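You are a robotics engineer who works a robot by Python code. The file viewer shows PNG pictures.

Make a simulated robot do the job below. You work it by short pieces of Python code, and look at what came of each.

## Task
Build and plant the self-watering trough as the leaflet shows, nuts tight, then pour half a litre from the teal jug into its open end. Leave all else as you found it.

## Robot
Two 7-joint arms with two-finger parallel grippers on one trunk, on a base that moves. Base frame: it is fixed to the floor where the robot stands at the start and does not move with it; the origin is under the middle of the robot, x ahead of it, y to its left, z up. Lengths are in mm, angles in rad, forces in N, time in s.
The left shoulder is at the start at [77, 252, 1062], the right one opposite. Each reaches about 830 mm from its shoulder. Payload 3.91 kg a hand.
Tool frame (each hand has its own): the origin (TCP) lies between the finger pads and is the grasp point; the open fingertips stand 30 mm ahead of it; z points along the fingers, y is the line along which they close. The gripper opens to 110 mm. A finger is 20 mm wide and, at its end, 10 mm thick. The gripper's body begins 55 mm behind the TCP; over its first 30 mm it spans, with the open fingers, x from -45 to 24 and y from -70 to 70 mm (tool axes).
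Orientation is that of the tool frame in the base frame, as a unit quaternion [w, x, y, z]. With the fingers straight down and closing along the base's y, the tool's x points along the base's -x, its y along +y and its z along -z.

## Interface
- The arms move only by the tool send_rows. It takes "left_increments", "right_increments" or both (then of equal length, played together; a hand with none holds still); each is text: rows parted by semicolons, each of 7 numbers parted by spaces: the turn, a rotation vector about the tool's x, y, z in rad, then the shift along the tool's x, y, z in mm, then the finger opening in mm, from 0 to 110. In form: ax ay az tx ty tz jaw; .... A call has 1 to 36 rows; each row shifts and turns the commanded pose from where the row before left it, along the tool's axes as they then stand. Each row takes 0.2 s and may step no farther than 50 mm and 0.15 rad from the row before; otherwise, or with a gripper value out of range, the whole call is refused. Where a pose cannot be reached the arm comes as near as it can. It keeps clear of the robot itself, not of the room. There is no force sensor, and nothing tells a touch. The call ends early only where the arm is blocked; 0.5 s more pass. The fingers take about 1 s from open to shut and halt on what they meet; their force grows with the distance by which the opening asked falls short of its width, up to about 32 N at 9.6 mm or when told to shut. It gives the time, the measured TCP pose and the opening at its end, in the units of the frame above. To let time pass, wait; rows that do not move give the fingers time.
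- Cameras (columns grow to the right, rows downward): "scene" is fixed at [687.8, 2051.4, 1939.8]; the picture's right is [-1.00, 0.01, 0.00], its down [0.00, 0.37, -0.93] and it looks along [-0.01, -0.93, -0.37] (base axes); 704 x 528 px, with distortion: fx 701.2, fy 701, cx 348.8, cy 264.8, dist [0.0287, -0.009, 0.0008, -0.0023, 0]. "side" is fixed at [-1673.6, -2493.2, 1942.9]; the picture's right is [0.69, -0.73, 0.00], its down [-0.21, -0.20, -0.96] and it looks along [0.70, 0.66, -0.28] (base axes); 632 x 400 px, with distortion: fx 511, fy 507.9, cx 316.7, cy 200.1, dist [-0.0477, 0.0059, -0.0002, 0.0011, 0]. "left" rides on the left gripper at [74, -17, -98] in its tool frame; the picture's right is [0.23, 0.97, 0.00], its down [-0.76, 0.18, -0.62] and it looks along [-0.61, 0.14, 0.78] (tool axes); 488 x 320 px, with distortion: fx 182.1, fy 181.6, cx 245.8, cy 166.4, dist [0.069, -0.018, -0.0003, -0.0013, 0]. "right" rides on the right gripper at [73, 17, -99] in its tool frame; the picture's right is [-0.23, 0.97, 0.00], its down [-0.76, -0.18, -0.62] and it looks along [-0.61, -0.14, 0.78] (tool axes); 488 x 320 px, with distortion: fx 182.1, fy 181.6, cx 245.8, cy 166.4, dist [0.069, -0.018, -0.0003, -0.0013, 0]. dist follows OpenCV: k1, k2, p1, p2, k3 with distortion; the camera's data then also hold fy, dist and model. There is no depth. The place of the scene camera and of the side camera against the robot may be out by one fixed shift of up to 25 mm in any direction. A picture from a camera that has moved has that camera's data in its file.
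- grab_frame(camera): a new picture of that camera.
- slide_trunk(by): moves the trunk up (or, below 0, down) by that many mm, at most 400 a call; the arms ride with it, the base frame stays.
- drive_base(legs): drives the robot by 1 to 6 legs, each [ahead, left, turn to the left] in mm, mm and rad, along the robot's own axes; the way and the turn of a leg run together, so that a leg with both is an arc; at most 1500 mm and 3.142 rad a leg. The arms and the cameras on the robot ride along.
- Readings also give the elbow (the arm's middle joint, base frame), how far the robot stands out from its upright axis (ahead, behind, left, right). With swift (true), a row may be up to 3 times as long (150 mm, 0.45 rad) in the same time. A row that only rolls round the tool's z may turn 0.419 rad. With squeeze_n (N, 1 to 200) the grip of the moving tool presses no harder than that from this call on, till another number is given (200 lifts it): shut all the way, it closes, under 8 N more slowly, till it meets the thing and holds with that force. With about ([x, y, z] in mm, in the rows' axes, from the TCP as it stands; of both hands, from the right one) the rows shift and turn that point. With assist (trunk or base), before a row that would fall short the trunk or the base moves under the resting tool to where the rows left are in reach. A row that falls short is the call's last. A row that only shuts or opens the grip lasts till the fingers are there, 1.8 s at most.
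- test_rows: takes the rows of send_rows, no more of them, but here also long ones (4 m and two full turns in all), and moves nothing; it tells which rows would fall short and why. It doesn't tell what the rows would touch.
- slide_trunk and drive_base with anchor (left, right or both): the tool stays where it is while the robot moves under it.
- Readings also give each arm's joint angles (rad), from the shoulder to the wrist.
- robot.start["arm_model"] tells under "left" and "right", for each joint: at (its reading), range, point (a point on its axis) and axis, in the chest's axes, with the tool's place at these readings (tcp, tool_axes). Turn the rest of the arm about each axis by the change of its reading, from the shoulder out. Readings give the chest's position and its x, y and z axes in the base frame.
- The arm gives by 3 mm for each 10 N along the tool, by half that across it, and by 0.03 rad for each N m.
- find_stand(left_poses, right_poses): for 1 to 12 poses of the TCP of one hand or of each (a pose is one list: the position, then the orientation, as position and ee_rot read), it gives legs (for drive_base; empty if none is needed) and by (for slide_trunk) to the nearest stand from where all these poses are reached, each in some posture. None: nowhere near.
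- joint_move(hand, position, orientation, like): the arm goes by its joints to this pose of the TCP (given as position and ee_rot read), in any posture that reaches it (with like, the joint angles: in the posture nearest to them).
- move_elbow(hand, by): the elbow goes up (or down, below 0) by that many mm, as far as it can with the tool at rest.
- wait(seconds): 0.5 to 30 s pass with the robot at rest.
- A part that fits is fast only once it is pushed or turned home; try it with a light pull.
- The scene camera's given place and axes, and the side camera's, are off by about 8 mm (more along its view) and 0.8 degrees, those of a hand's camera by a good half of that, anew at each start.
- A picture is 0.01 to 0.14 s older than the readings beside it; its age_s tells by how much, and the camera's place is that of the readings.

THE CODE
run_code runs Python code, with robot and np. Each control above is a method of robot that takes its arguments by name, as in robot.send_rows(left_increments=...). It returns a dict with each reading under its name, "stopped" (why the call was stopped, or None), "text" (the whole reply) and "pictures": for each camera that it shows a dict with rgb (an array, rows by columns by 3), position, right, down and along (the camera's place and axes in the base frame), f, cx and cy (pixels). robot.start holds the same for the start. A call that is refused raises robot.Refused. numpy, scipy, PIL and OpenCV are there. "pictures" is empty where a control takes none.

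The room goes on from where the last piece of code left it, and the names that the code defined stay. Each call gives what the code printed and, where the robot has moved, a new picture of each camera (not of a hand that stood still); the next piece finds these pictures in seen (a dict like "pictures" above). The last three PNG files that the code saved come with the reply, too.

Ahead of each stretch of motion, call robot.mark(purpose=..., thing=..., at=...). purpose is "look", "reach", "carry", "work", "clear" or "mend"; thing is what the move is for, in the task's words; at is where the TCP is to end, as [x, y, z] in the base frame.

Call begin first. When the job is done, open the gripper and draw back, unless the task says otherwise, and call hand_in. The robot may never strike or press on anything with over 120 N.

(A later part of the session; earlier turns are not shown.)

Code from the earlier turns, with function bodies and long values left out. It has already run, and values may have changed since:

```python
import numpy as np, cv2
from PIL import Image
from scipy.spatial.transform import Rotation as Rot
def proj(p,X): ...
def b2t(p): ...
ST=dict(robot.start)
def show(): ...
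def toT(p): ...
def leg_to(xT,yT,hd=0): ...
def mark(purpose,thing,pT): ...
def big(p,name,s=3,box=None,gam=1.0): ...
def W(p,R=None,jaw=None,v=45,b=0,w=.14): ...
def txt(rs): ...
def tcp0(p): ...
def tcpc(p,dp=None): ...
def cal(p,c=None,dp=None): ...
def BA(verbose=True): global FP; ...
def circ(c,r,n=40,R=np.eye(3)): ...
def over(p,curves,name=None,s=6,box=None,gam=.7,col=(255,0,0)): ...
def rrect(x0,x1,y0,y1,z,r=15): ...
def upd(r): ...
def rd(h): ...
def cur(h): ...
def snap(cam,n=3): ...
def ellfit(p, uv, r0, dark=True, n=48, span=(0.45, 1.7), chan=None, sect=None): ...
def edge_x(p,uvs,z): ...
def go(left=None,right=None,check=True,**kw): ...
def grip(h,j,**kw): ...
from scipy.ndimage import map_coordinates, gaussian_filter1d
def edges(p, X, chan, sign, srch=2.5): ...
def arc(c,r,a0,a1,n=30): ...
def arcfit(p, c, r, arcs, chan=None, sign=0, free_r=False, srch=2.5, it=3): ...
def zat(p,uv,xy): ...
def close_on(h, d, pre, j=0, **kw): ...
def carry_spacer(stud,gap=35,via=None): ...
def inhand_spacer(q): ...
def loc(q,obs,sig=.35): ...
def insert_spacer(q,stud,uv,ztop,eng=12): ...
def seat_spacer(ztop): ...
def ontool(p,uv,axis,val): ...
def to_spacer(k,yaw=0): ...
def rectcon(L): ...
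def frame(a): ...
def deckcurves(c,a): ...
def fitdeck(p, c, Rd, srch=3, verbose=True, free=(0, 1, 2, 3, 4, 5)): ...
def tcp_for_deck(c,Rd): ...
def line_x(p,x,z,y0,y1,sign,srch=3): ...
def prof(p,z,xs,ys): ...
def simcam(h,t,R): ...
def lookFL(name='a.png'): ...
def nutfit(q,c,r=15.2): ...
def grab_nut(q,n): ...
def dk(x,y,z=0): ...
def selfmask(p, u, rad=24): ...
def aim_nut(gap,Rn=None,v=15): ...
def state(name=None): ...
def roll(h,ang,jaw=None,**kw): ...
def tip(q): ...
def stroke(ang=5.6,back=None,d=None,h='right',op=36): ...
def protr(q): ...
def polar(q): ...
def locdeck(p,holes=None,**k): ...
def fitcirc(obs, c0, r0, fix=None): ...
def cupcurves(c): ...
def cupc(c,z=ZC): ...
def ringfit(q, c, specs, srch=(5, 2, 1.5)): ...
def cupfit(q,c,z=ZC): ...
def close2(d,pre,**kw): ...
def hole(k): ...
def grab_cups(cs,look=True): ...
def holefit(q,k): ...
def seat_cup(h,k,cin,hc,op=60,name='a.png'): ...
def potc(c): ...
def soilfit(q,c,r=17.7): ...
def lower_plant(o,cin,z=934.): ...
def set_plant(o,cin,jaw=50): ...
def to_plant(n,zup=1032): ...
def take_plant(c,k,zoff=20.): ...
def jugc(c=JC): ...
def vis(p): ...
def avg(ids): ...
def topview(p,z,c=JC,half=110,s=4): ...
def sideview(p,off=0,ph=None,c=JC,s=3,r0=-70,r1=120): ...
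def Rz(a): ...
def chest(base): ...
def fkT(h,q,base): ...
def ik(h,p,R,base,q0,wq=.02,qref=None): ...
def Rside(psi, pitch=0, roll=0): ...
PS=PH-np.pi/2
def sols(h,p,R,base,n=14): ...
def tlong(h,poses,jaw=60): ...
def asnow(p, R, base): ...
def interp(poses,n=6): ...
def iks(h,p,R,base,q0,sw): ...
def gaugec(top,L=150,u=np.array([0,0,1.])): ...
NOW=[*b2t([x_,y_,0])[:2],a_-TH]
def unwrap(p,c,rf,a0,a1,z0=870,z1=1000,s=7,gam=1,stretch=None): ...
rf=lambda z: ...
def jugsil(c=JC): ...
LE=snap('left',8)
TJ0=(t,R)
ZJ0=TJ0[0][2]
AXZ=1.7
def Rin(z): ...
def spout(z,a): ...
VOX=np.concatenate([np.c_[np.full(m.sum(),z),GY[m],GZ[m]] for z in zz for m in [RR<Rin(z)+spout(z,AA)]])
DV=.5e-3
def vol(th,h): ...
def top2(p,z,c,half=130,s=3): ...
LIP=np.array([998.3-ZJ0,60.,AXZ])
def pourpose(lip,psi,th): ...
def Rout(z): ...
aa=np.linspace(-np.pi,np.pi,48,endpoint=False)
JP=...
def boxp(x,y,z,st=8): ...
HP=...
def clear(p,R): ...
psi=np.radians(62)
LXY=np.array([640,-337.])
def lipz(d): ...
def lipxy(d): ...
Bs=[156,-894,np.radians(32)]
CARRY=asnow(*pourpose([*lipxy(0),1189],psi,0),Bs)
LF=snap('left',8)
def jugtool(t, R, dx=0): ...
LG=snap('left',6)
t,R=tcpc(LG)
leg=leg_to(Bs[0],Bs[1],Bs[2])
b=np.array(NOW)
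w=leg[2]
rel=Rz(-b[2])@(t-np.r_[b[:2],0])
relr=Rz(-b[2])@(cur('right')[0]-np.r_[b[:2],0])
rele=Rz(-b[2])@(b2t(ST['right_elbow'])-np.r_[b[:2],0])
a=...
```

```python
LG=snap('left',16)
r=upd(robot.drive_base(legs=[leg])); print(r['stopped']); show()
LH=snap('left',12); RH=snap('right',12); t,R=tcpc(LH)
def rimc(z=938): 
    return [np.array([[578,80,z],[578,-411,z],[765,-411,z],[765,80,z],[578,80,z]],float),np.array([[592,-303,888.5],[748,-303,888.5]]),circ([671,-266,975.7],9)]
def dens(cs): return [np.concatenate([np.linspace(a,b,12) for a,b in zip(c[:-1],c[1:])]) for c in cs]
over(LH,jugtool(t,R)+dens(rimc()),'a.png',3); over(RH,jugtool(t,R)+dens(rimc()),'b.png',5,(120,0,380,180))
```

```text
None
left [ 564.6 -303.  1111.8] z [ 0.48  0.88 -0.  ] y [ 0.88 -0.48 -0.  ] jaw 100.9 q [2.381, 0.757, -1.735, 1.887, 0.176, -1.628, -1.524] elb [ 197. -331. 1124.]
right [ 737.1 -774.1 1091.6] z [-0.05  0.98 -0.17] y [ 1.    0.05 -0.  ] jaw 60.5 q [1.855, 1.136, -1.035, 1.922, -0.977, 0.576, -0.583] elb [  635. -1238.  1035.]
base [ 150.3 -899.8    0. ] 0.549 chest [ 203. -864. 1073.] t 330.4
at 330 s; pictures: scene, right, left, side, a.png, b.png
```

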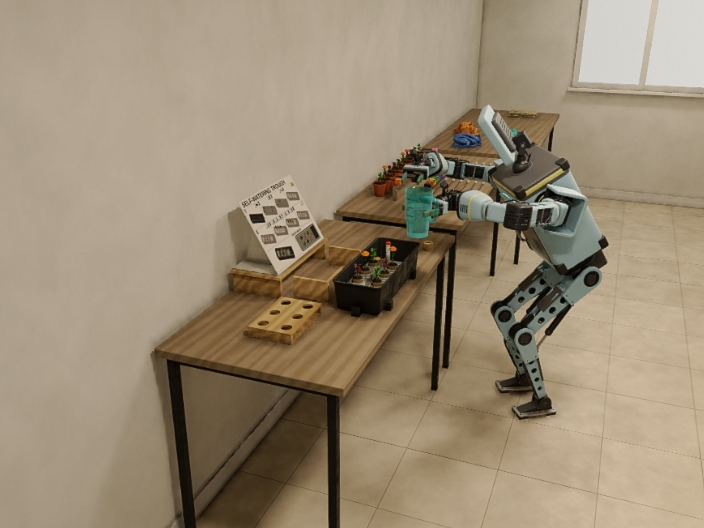

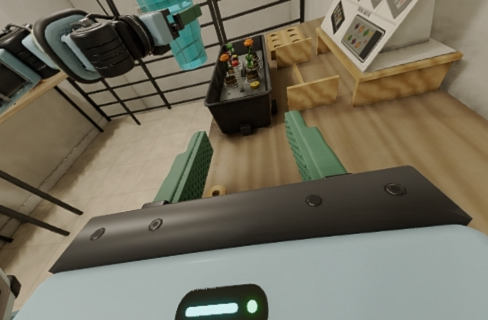

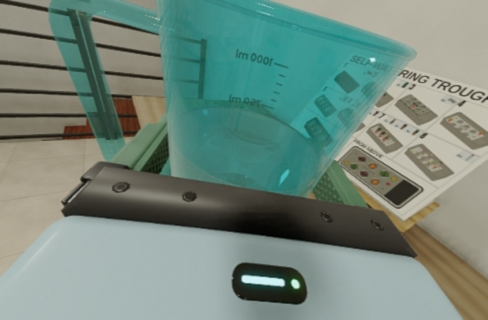

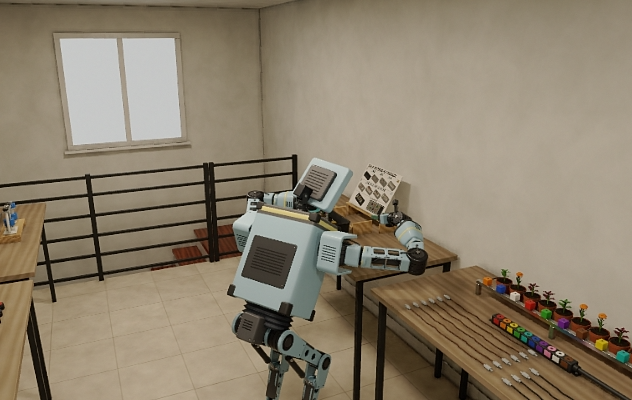

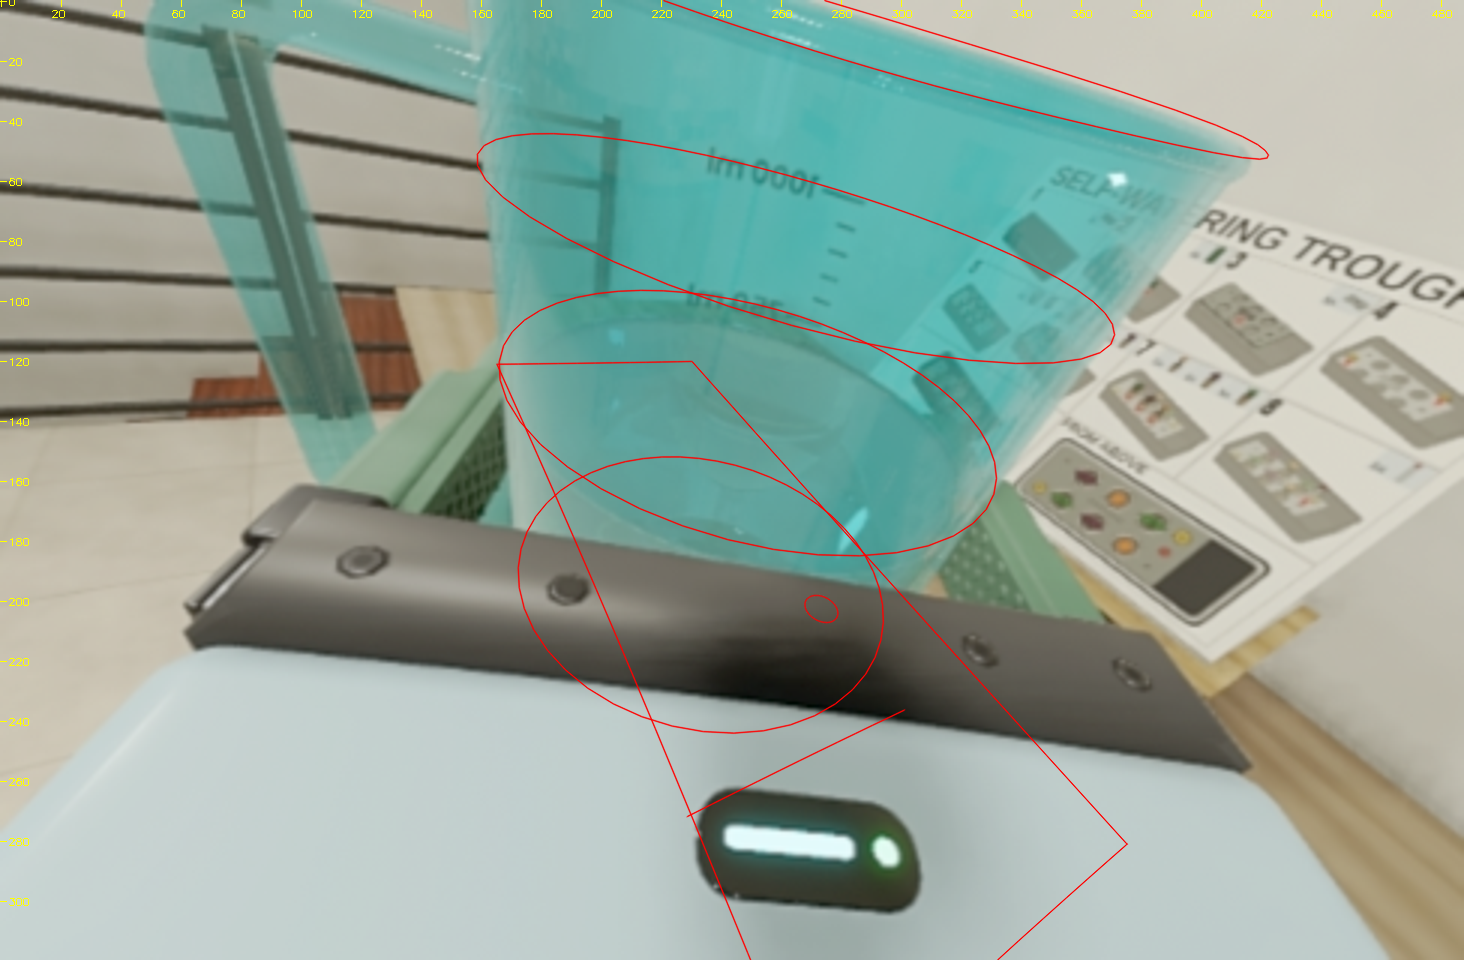

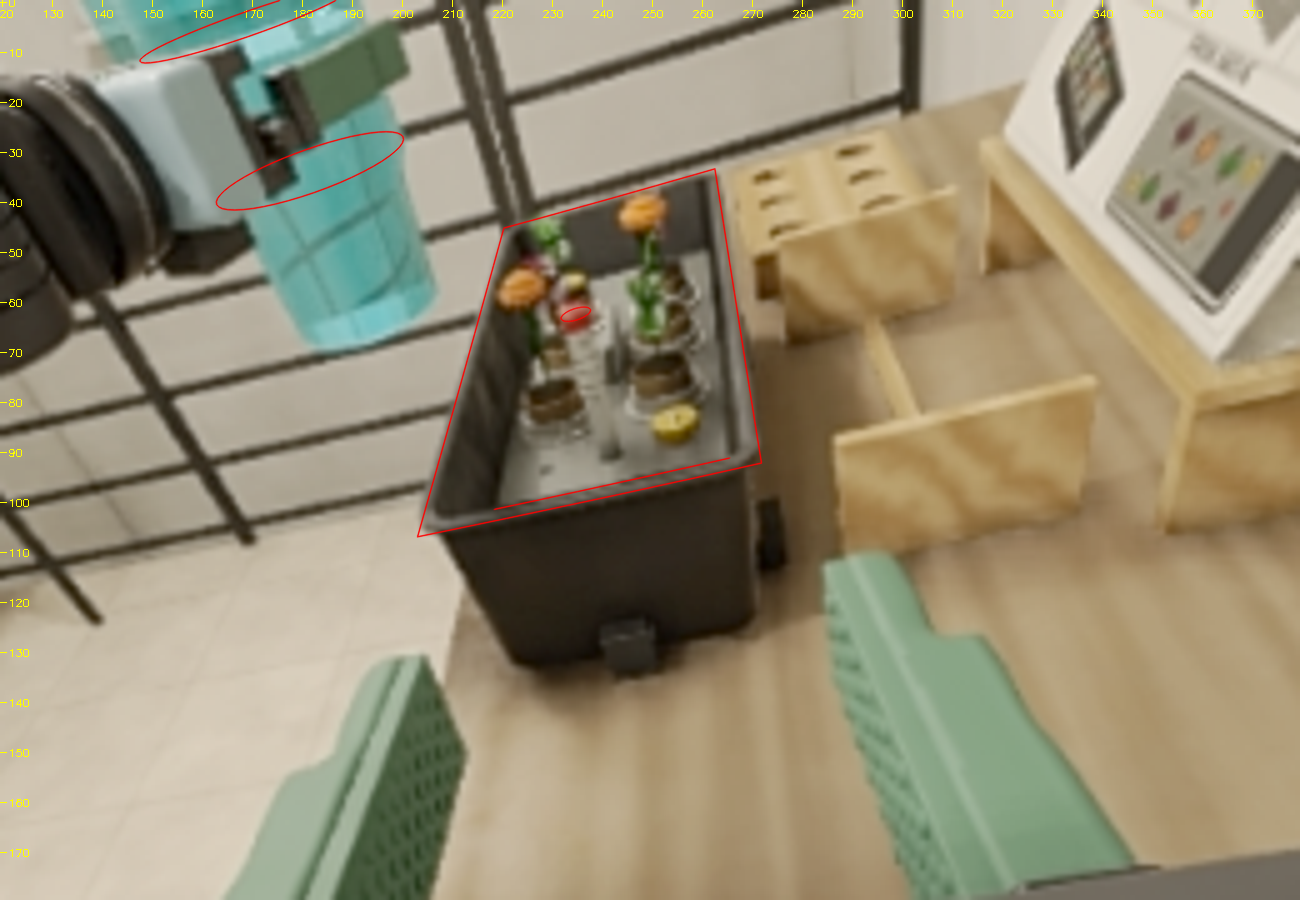

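```python
def lipz(d): return np.interp(d,[0,20,35,45,55,65,75],[1172,1110,1056,1028,1013,1000,990])
def prows(ds,frm=None):
    p,R=cur('left') if frm is None else frm; rows=[]
    for d in ds:
        P_,R_=pourpose([*lipxy(d),lipz(d)],psi,np.radians(d)); rows.append([*Rot.from_matrix(R.T@R_).as_rotvec(),*(R.T@(P_-p)),0]); p,R=P_,R_
    return rows,(p,R)
def tilt(ds,frm=None):
    rows,end=prows(ds,frm)
    for i in range(0,len(rows),36):
        if i==0:
            tt=robot.test_rows(left_increments=txt(rows[:36])); assert 'every row is in reach' in tt['text'],tt['text']
        r=upd(robot.send_rows(left_increments=txt(rows[i:i+36]))); assert not r['stopped'],r['text']
    p,R=cur('left'); print('lip',(p+R@LIP).round(1),'tilt',np.degrees(np.arccos(R[2,0])).round(2),'z',R[:,2].round(3),'q',ST['left_joint angles'],'t',ST['time_s'],'jaw',ST['left_opening']); return end
def water(t,R,V=None,h=None):
    # outline of the water surface inside the jug (T frame) for volume V or level h (jug frame height)
    up=R.T@np.array([0,0,1.]); H=(VOX[:,0]-ZJ0)*up[0]+VOX[:,1]*up[1]+(VOX[:,2]+AXZ)*up[2]
    if h is None: k=int(V/DV); h=np.partition(H,k)[k]
    else: V=(H<h).sum()*DV
    a_=np.linspace(-np.pi,np.pi,181); zs=np.linspace(822,998.3,354); pts=[]
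    for a in a_:
        r=Rin(zs)+spout(zs,a); X=np.c_[zs-ZJ0,r*np.cos(a),AXZ+r*np.sin(a)]; f=X@up-h; i=np.where(np.diff(np.sign(f))!=0)[0]
        if len(i): i=i[0]; s=f[i]/(f[i]-f[i+1]); pts.append(X[i]*(1-s)+X[i+1]*s)
    return t+np.array(pts)@R.T,V,h
mark('work','teal jug',[554,-293,1016])
CM=tilt([1,3,6,10,14,18,22,26,30,33.5,36.5,38.7,40])
def look(Vs,n=8):
    L=snap('left',n); Rr=snap('right',n); t,R=tcpc(L)
    ws=[water(t,R,V)[0] for V in Vs]
    over(L,jugtool(t,R)[2:]+ws,'a.png',3,(100,0,488,230)); big(L,'b.png',3,(100,0,488,230),.8); over(Rr,jugtool(t,R)[3:],'c.png',7,(140,0,290,130)); return L,Rr
LI,RI=look([700])
```

```text
lip [ 639.7 -336.5 1043.2] tilt 40.08 z [ 0.47  0.88 -0.  ] q [2.4, 0.733, -2.035, 1.902, 0.127, -1.635, -1.939] t 333.4 jaw 100.9
at 334 s; pictures: scene, left, side, a.png, b.png, c.png
```

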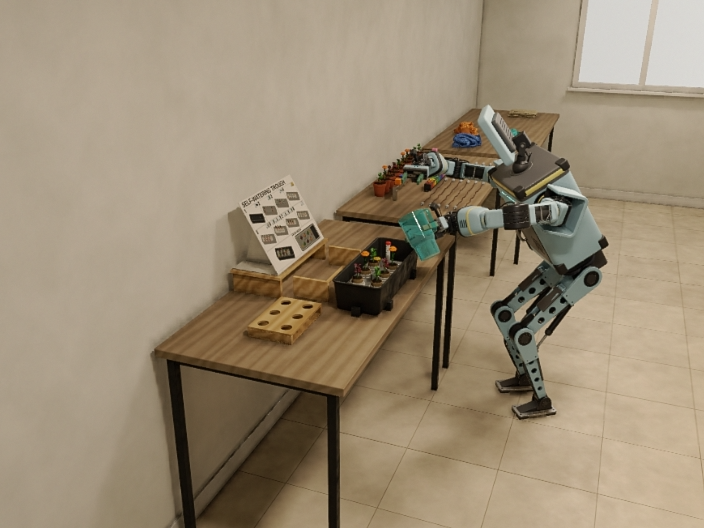

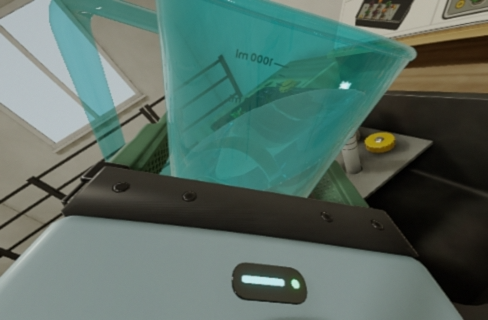

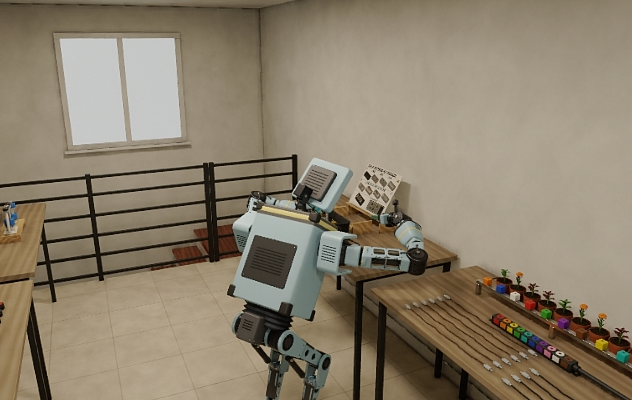

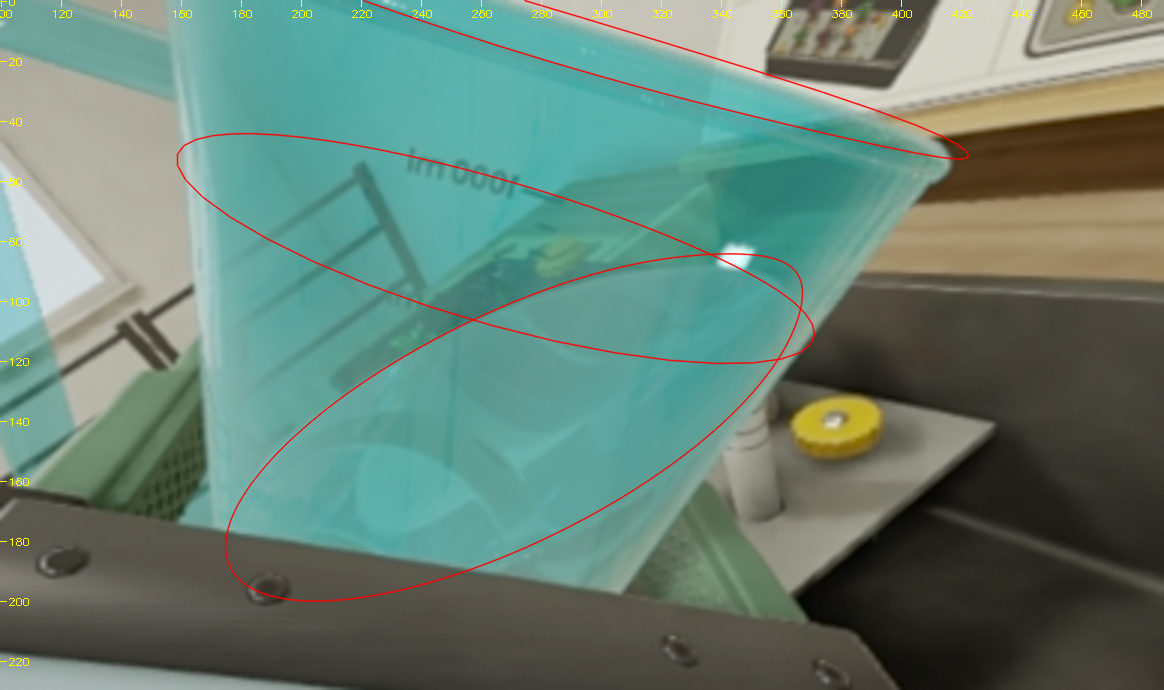

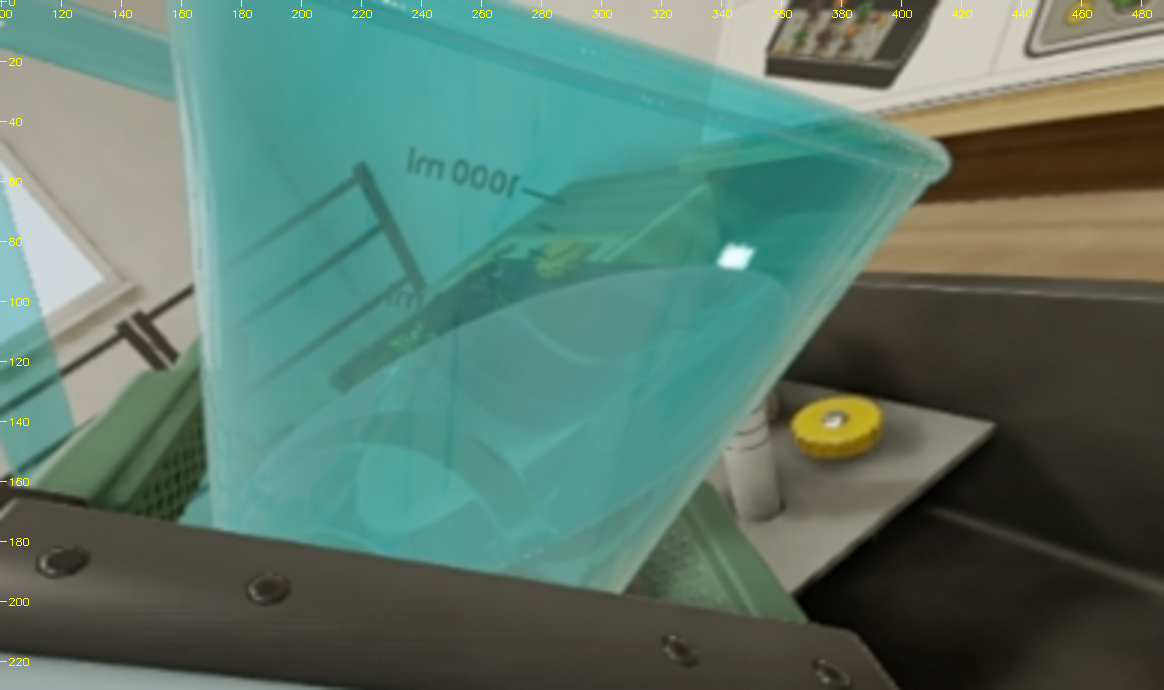

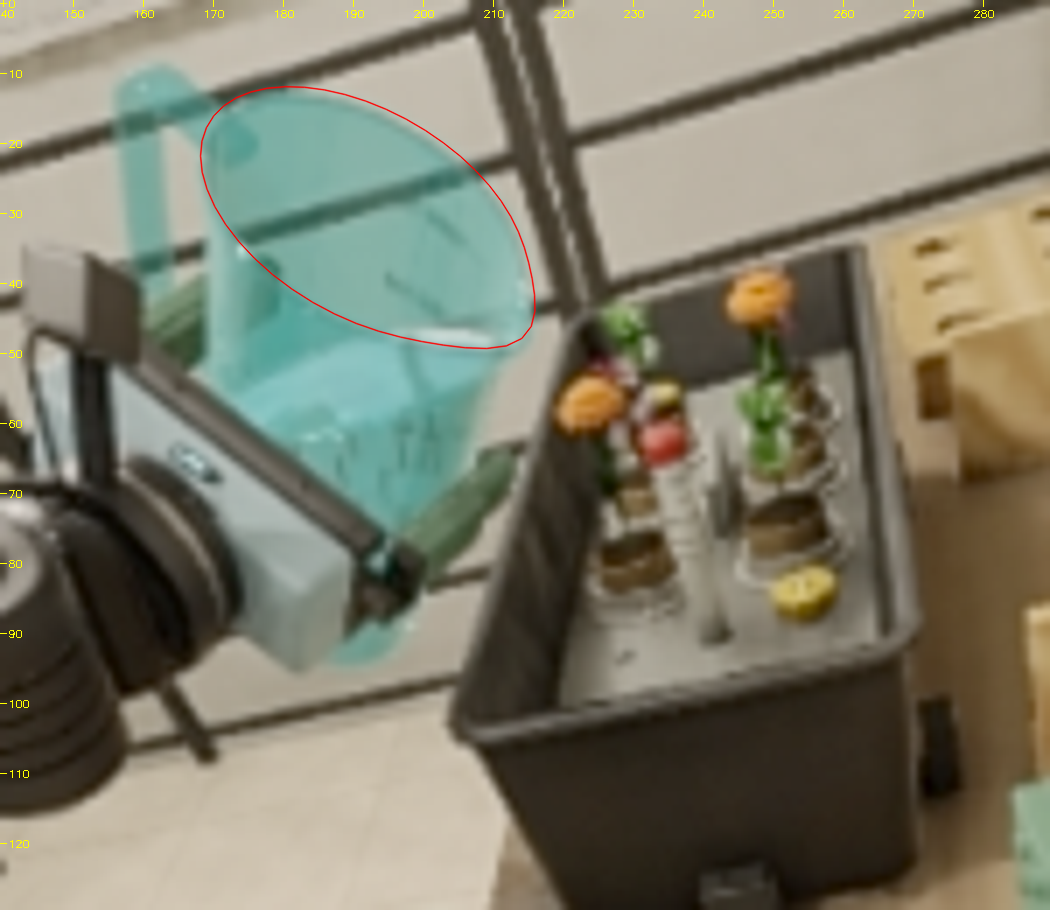

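```python
ds=[41,42.2,43.4,44.6,45.8,46.8]+list(np.linspace(47.6,66,30))
CM=tilt(ds,CM)
P1={c:toT(p) for c,p in ST['pictures'].items()} if ST.get('pictures') else {}
L1p=snap('left',1); R1p=snap('right',1); print(ST['time_s'])
big(L1p,'a.png',3,(100,0,488,260),.8); big(R1p,'b.png',7,(140,0,290,130),.8)
```

```text
lip [ 639.8 -337.5  998.9] tilt 65.83 z [ 0.47  0.88 -0.  ] q [2.487, 0.693, -2.15, 1.901, 0.182, -1.627, -2.311] t 342.0 jaw 100.8
342.0
at 342 s; pictures: scene, left, side, a.png, b.png
```

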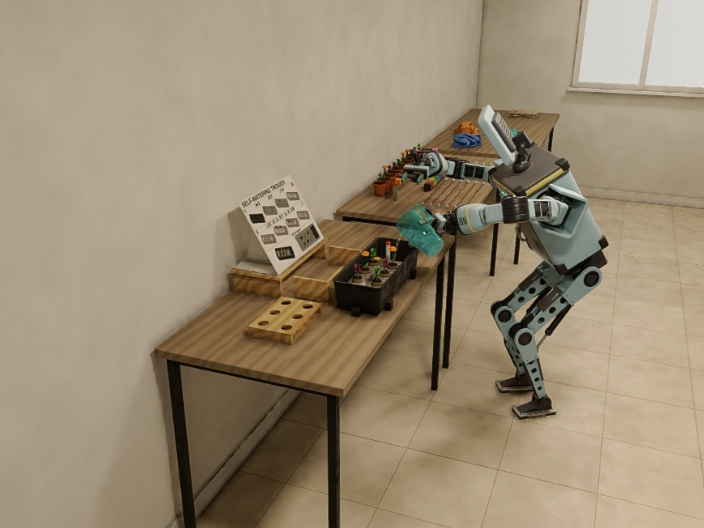

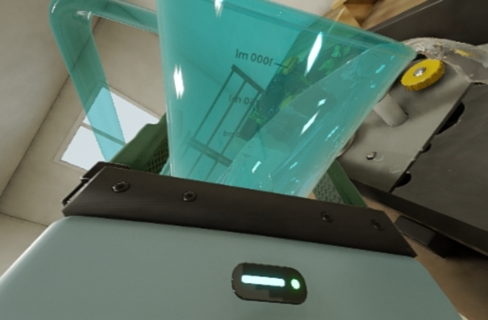

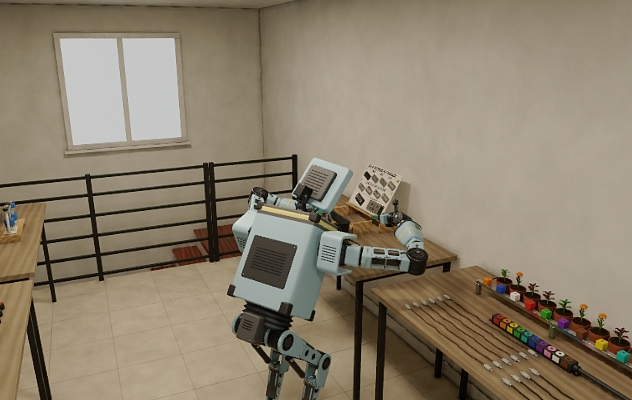

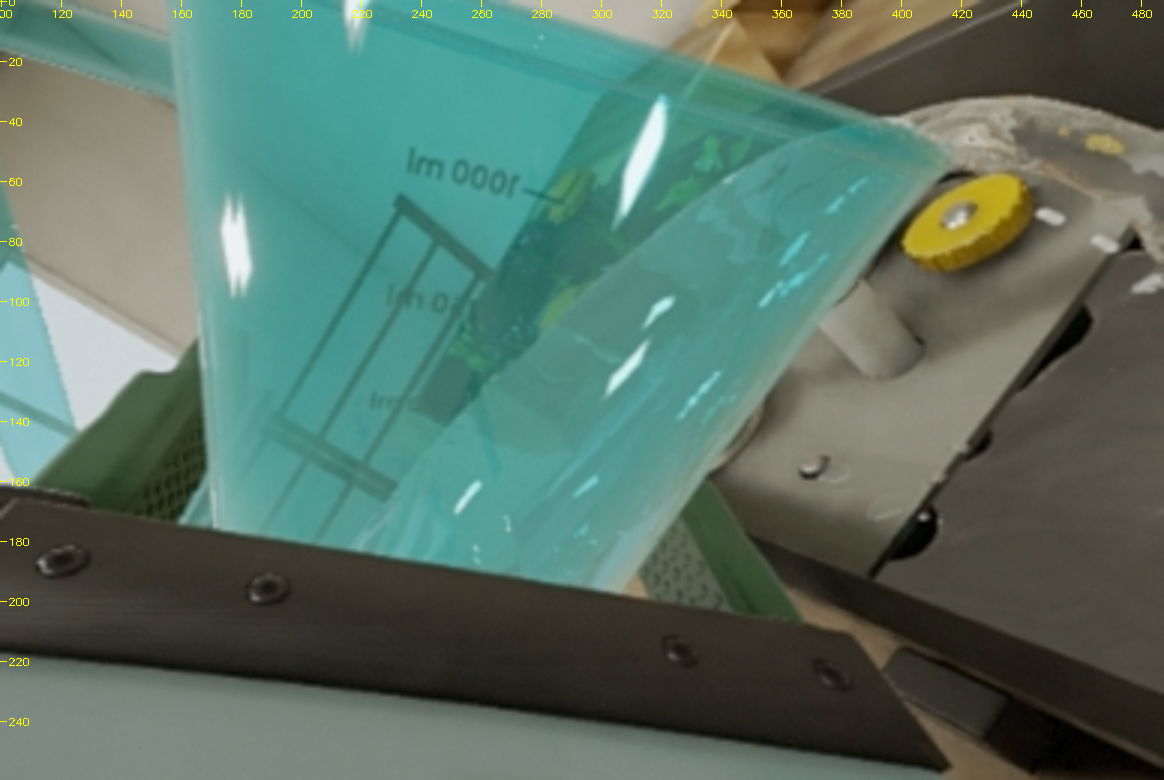

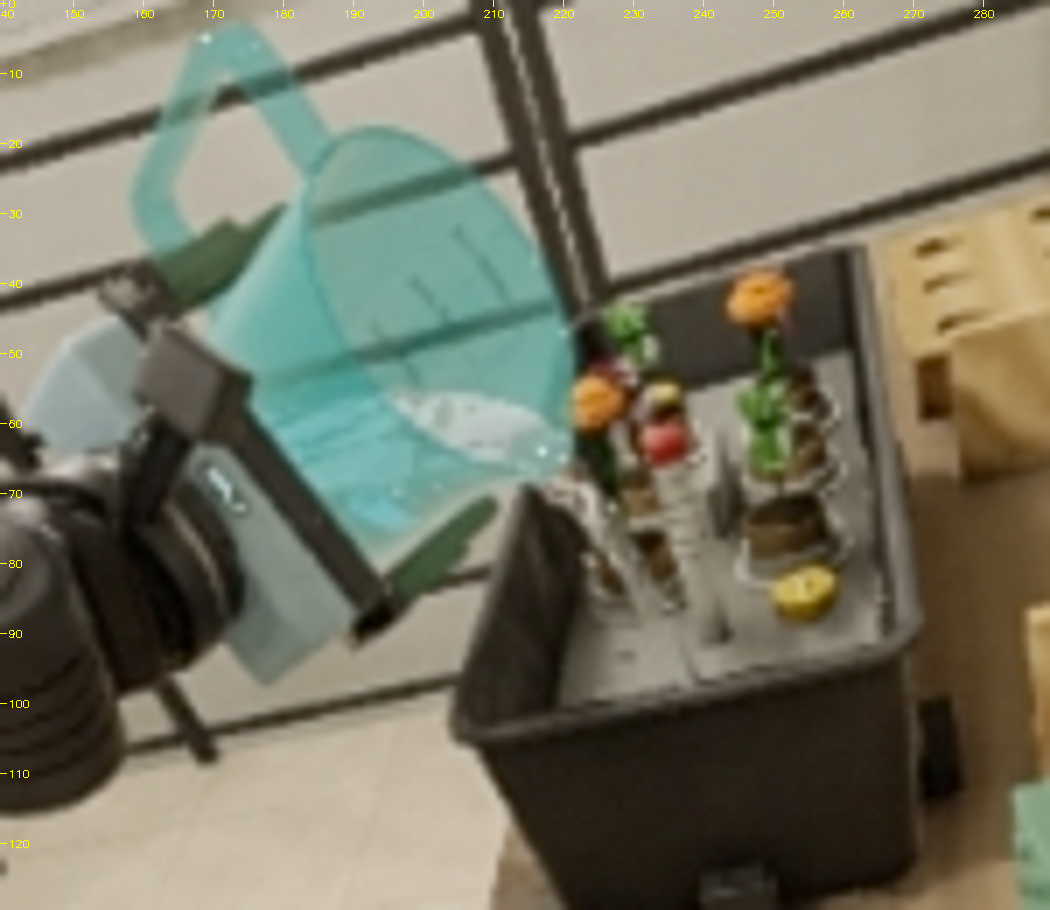

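```python
ZJ0=TJ0[0][2]+1.1
L2p=snap('left',1); R2p=snap('right',1); print(ST['time_s'])
t,R=tcpc(L2p)
a=over(L2p,[water(t,R,V)[0] for V in(250,300,350,400,450)],None,4,(190,10,440,210)); b=big(L2p,None,4,(190,10,440,210),.8)
Image.fromarray(a).save('a.png'); Image.fromarray(b).save('b.png'); big(R2p,'c.png',7,(140,0,290,130),.8)
```

```text
342.0
at 346 s; pictures: a.png, b.png, c.png
```

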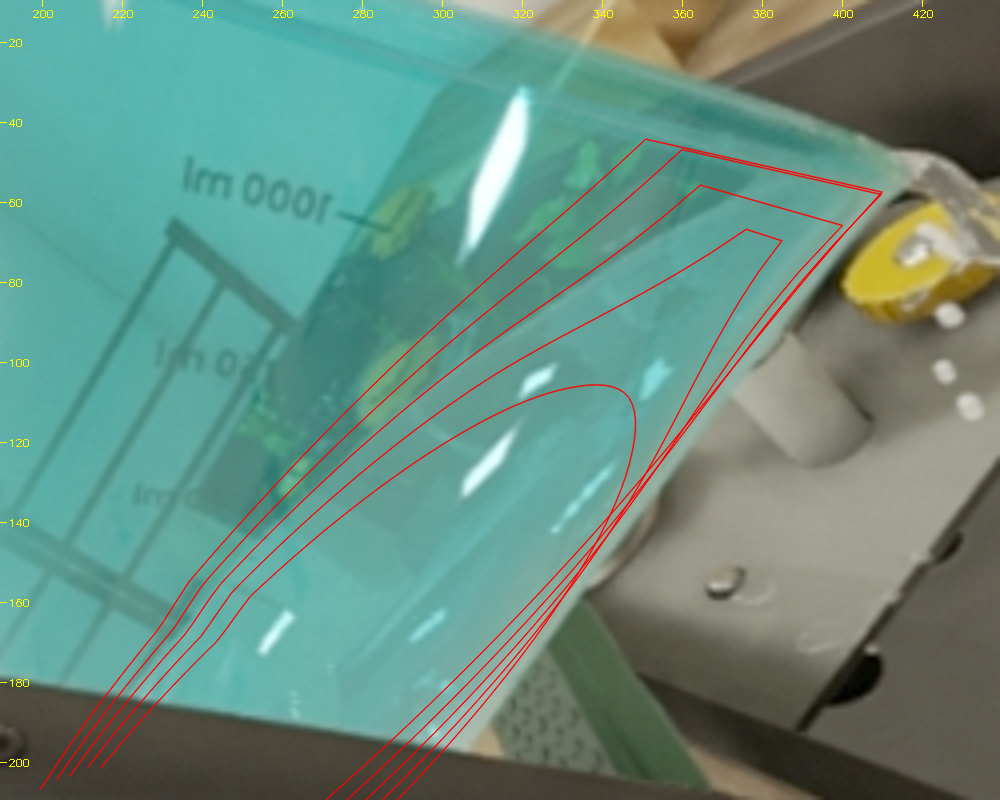

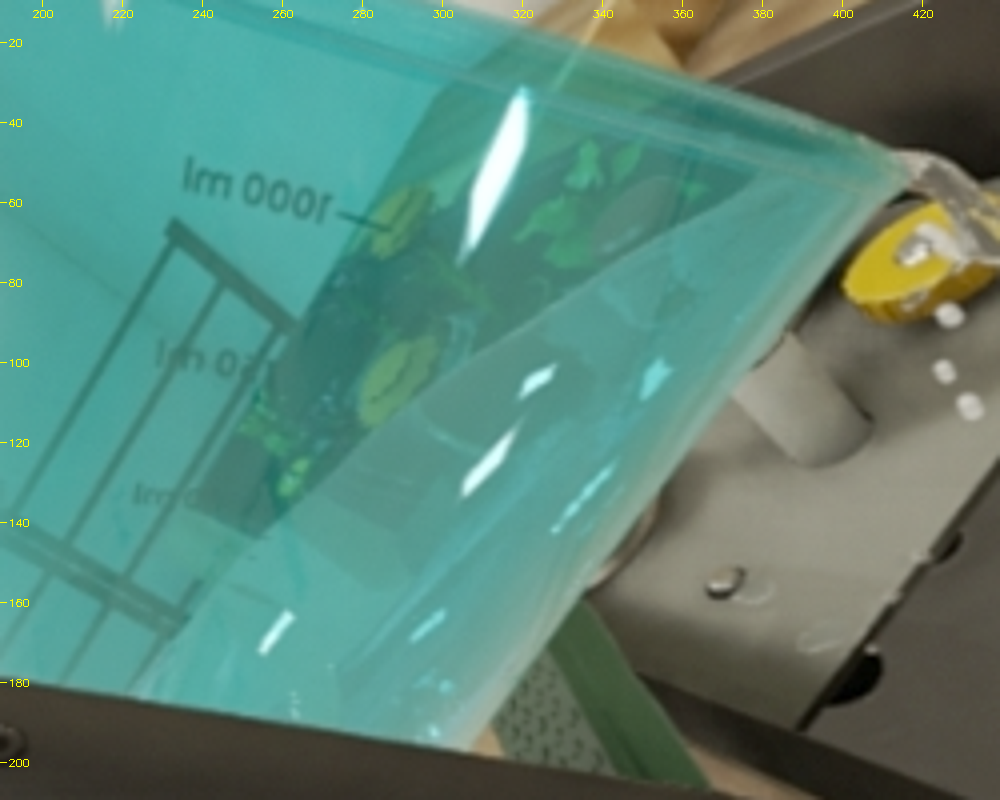

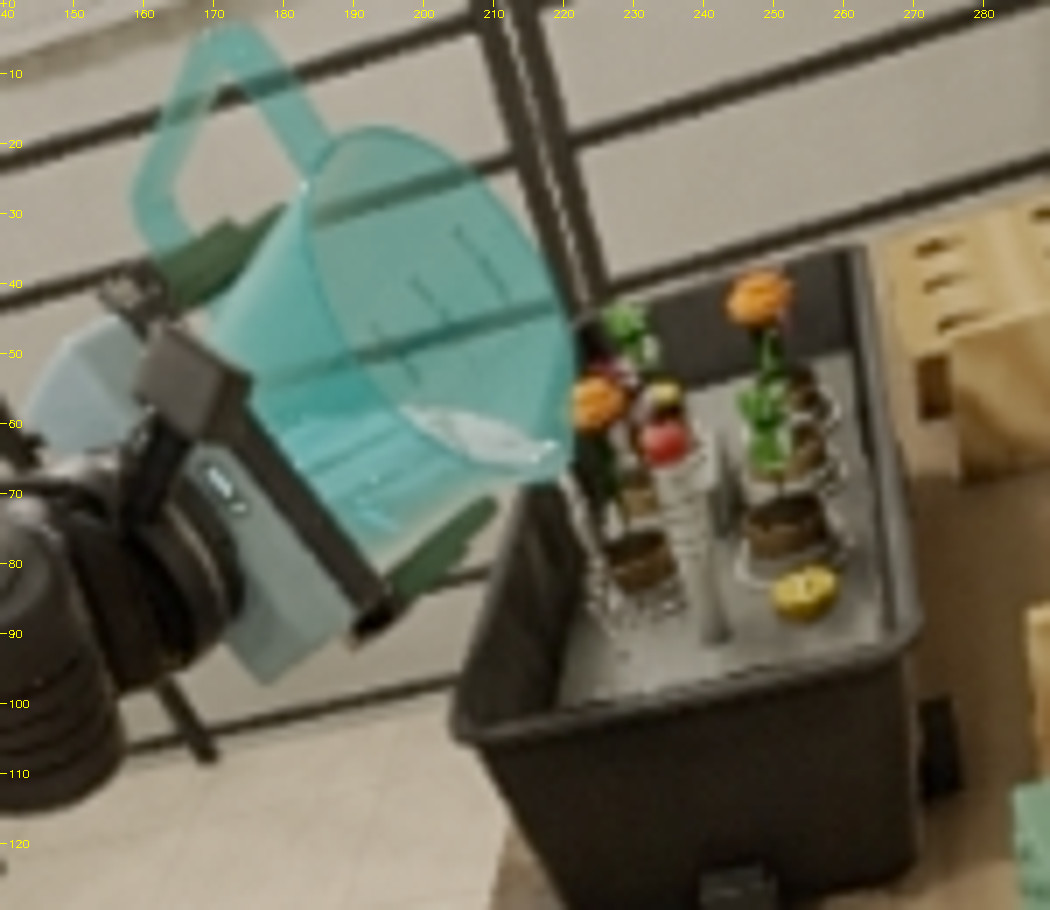

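```python
L3p=snap('left',3); T3=robot.grab_frame(camera='left').get('time_s'); print(T3)
from scipy.ndimage import gaussian_filter
def wcurve(R,h,a_,dr=0):
    up=R.T@np.array([0,0,1.]); zs=np.linspace(822,998.3,178)[None,:]; a=a_[:,None]
    r=Rin(zs)+spout(zs,a)+dr; X=np.stack([zs-ZJ0+0*a,r*np.cos(a),AXZ+r*np.sin(a)],-1); f=X@up-h
    ch=np.diff(np.sign(f),axis=1)!=0; ok=ch.any(1); i=ch.argmax(1); k=np.arange(len(a_)); s=(f[k,i]/(f[k,i]-f[k,i+1]))[:,None]
    return (X[k,i]*(1-s)+X[k,i+1]*s)[ok]
def readvol(p,V0,span=6,arng=(25,85),dr=0,zr=(895,975),pr=True):
    cq=cal(p); t,R=cq['tcp']; up=R.T@np.array([0,0,1.]); H=np.sort((VOX[::7,0]-ZJ0)*up[0]+VOX[::7,1]*up[1]+(VOX[::7,2]+AXZ)*up[2]); h0=H[int(V0/DV/7)]
    im=p['rgb'].astype(float); ch=im[...,0]*.6+im[...,2]*.4; hs=h0+np.arange(-span,span+.01,.1); sc=[]
    a_=np.radians(np.linspace(*arng,120))
    def samp(h):
        X=wcurve(R,h,a_,dr); X=X[(X[:,0]+ZJ0>zr[0])&(X[:,0]+ZJ0<zr[1])]; u=proj(cq,t+X@R.T)
        if len(u)<8: return 0
        tg=np.gradient(u,axis=0); w=np.linalg.norm(tg,axis=1); n=np.c_[tg[:,1],-tg[:,0]]/w[:,None]; n*=np.sign(n[:,1].mean()+n[:,0].mean())
        f=lambda P:map_coordinates(ch,[P[:,1],P[:,0]],order=1,mode='nearest')
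        return np.average(np.clip(f(u+n*.9)-f(u-n*.9),-8,14),weights=w)
    sc=np.array([samp(h) for h in hs]); h=hs[sc.argmax()]; V=np.searchsorted(H,h)*DV*7
    if pr: print('tilt',np.degrees(np.arccos(R[2,0])).round(2),'V',round(V),'score',sc.max().round(1),'dh',(h-h0).round(1))
    return V,t+wcurve(R,h,np.radians(np.linspace(-180,180,241)),dr)@R.T
ims=[]
for p,V0,ar in((LG,700,(40,140)),(LI,700,(25,110)),(L1p,440,(15,90)),(L2p,335,(15,90)),(L3p,310,(15,90))):
    V,c=readvol(p,V0,arng=ar); ims.append(over(p,[c],None,3,(160,20,430,210)))
Image.fromarray(np.vstack([np.hstack(ims[:2]),np.hstack(ims[3:])])).save('a.png'); big(L3p,'b.png',4,(190,10,488,210),.8)
```

```text
None
tilt 0.12 V 700 score 11.2 dh -0.0
tilt 40.06 V 700 score 11.3 dh -0.0
tilt 65.82 V 437 score 11.5 dh -0.2
tilt 65.81 V 350 score 11.0 dh 1.1
tilt 65.82 V 330 score 10.8 dh 1.5
at 349 s; pictures: a.png, b.png
```

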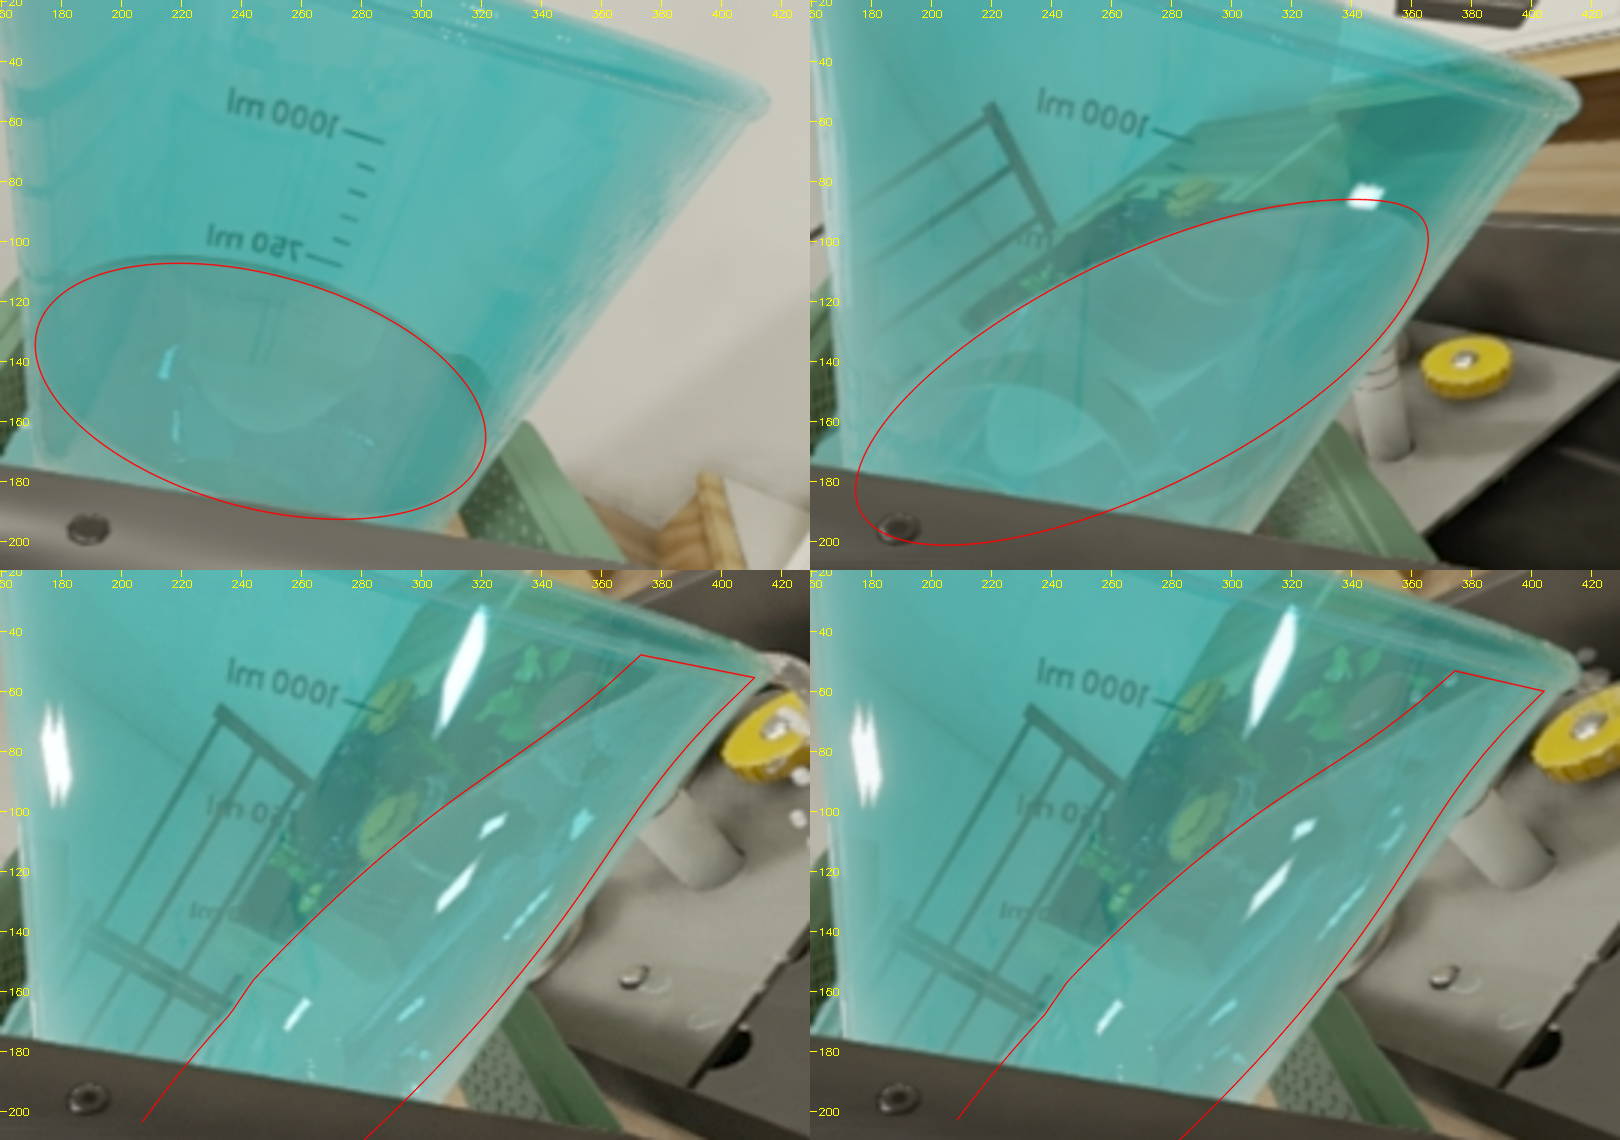

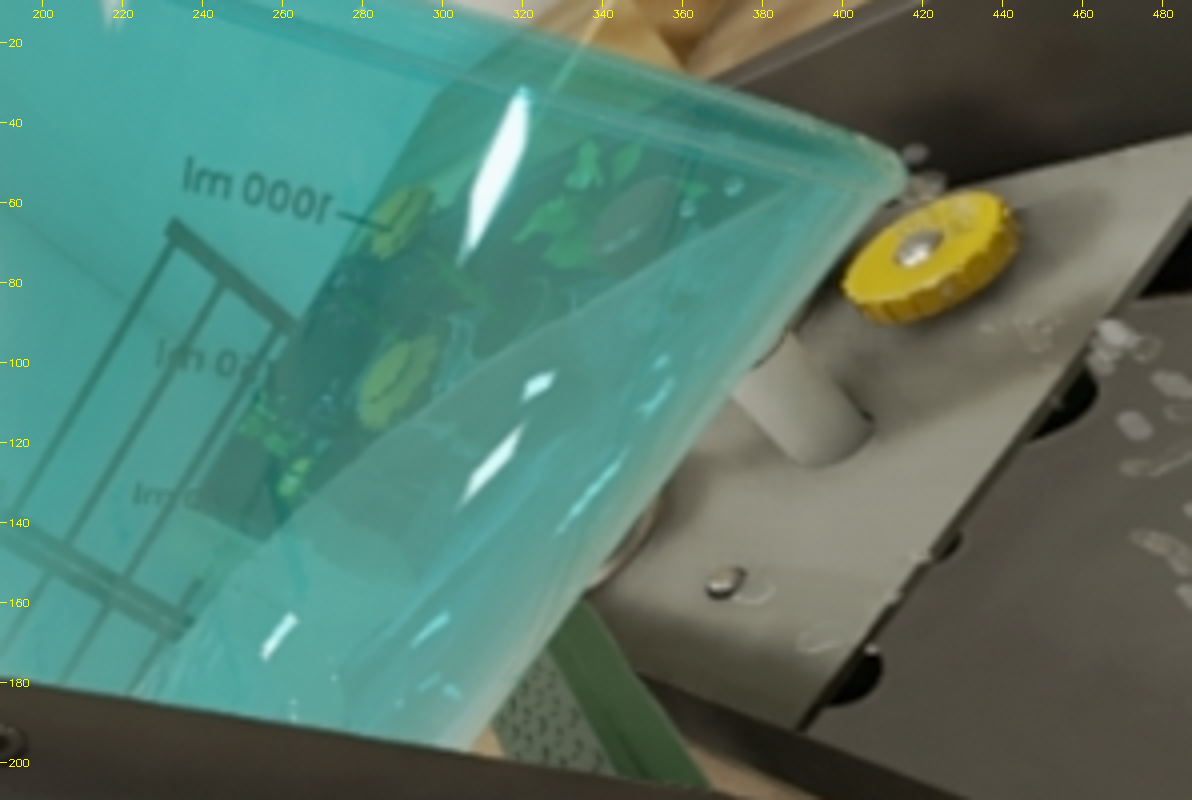

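```python
import time
cq=cal(L3p); t0,R0=cq['tcp']
def bank(deg,Vs):
    R=Rside(psi,0,np.radians(deg)); up=R.T@np.array([0,0,1.]); H=np.sort((VOX[::7,0]-ZJ0)*up[0]+VOX[::7,1]*up[1]+(VOX[::7,2]+AXZ)*up[2]); out=[]
    for V in Vs:
        X=wcurve(R,H[int(V/DV/7)],np.radians(np.linspace(5,90,200))); X=X[(X[:,0]+ZJ0>895)&(X[:,0]+ZJ0<968)]; u=proj(cq,t0+X@R0.T)
        tg=np.gradient(u,axis=0); w=np.linalg.norm(tg,axis=1); n=np.c_[tg[:,1],-tg[:,0]]/w[:,None]; n*=np.sign(n[:,1].mean()+n[:,0].mean()); out.append((u+n*.9,u-n*.9,w))
    return out
Vs=np.arange(165,330,3.); BK=bank(71.85,Vs)
def quick(rgb):
    ch=rgb[...,0]*.6+rgb[...,2]*.4; f=lambda P:map_coordinates(ch,[P[:,1],P[:,0]],order=1,mode='nearest')
    sc=np.array([np.average(np.clip(f(a)-f(b),-8,14),weights=w) for a,b,w in BK]); return Vs[sc.argmax()],sc.max()
back,CB=prows([69,64,59,55,52,50],pourpose([*lipxy(72),lipz(72)],psi,np.radians(72)))
CM=tilt([66.9,67.8,68.7,69.6,70.4,71.1,71.7,72],CM); ts=ST['time_s']
LOG=[]; w0=time.time()
for i in range(40):
    fr=robot.grab_frame(camera='left'); rgb=fr['pictures']['left']['rgb']; V,s=quick(rgb.astype(float)); LOG.append((V,round(s,1),fr.get('time_s'),round(time.time()-w0,1),rgb))
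    if (V<=206 and s>5 and i>=2) or i>=9: break
    upd(robot.wait(seconds=.5))
print([l[:4] for l in LOG],ts,ST['time_s'])
r=upd(robot.send_rows(left_increments=txt(back))); CM=CB; print(r['stopped'],ST['time_s'])
big(LOG[-1][4],'a.png',4,(190,10,488,210),.8); big(LOG[0][4],'b.png',4,(190,10,488,210),.8)
```

```text
lip [ 639.7 -337.3  994.1] tilt 72.02 z [ 0.47  0.88 -0.  ] q [2.512, 0.675, -2.171, 1.894, 0.208, -1.62, -2.403] t 354.7 jaw 100.8
[(np.float64(294.0), np.float64(11.3), None, 3.7), (np.float64(246.0), np.float64(10.1), None, 14.3), (np.float64(231.0), np.float64(11.0), None, 24.4), (np.float64(216.0), np.float64(10.2), None, 32.9), (np.float64(210.0), np.float64(9.5), None, 40.4), (np.float64(198.0), np.float64(9.4), None, 48.6)] 354.7 358.1
None 359.8
at 360 s; pictures: scene, left, side, a.png, b.png
```

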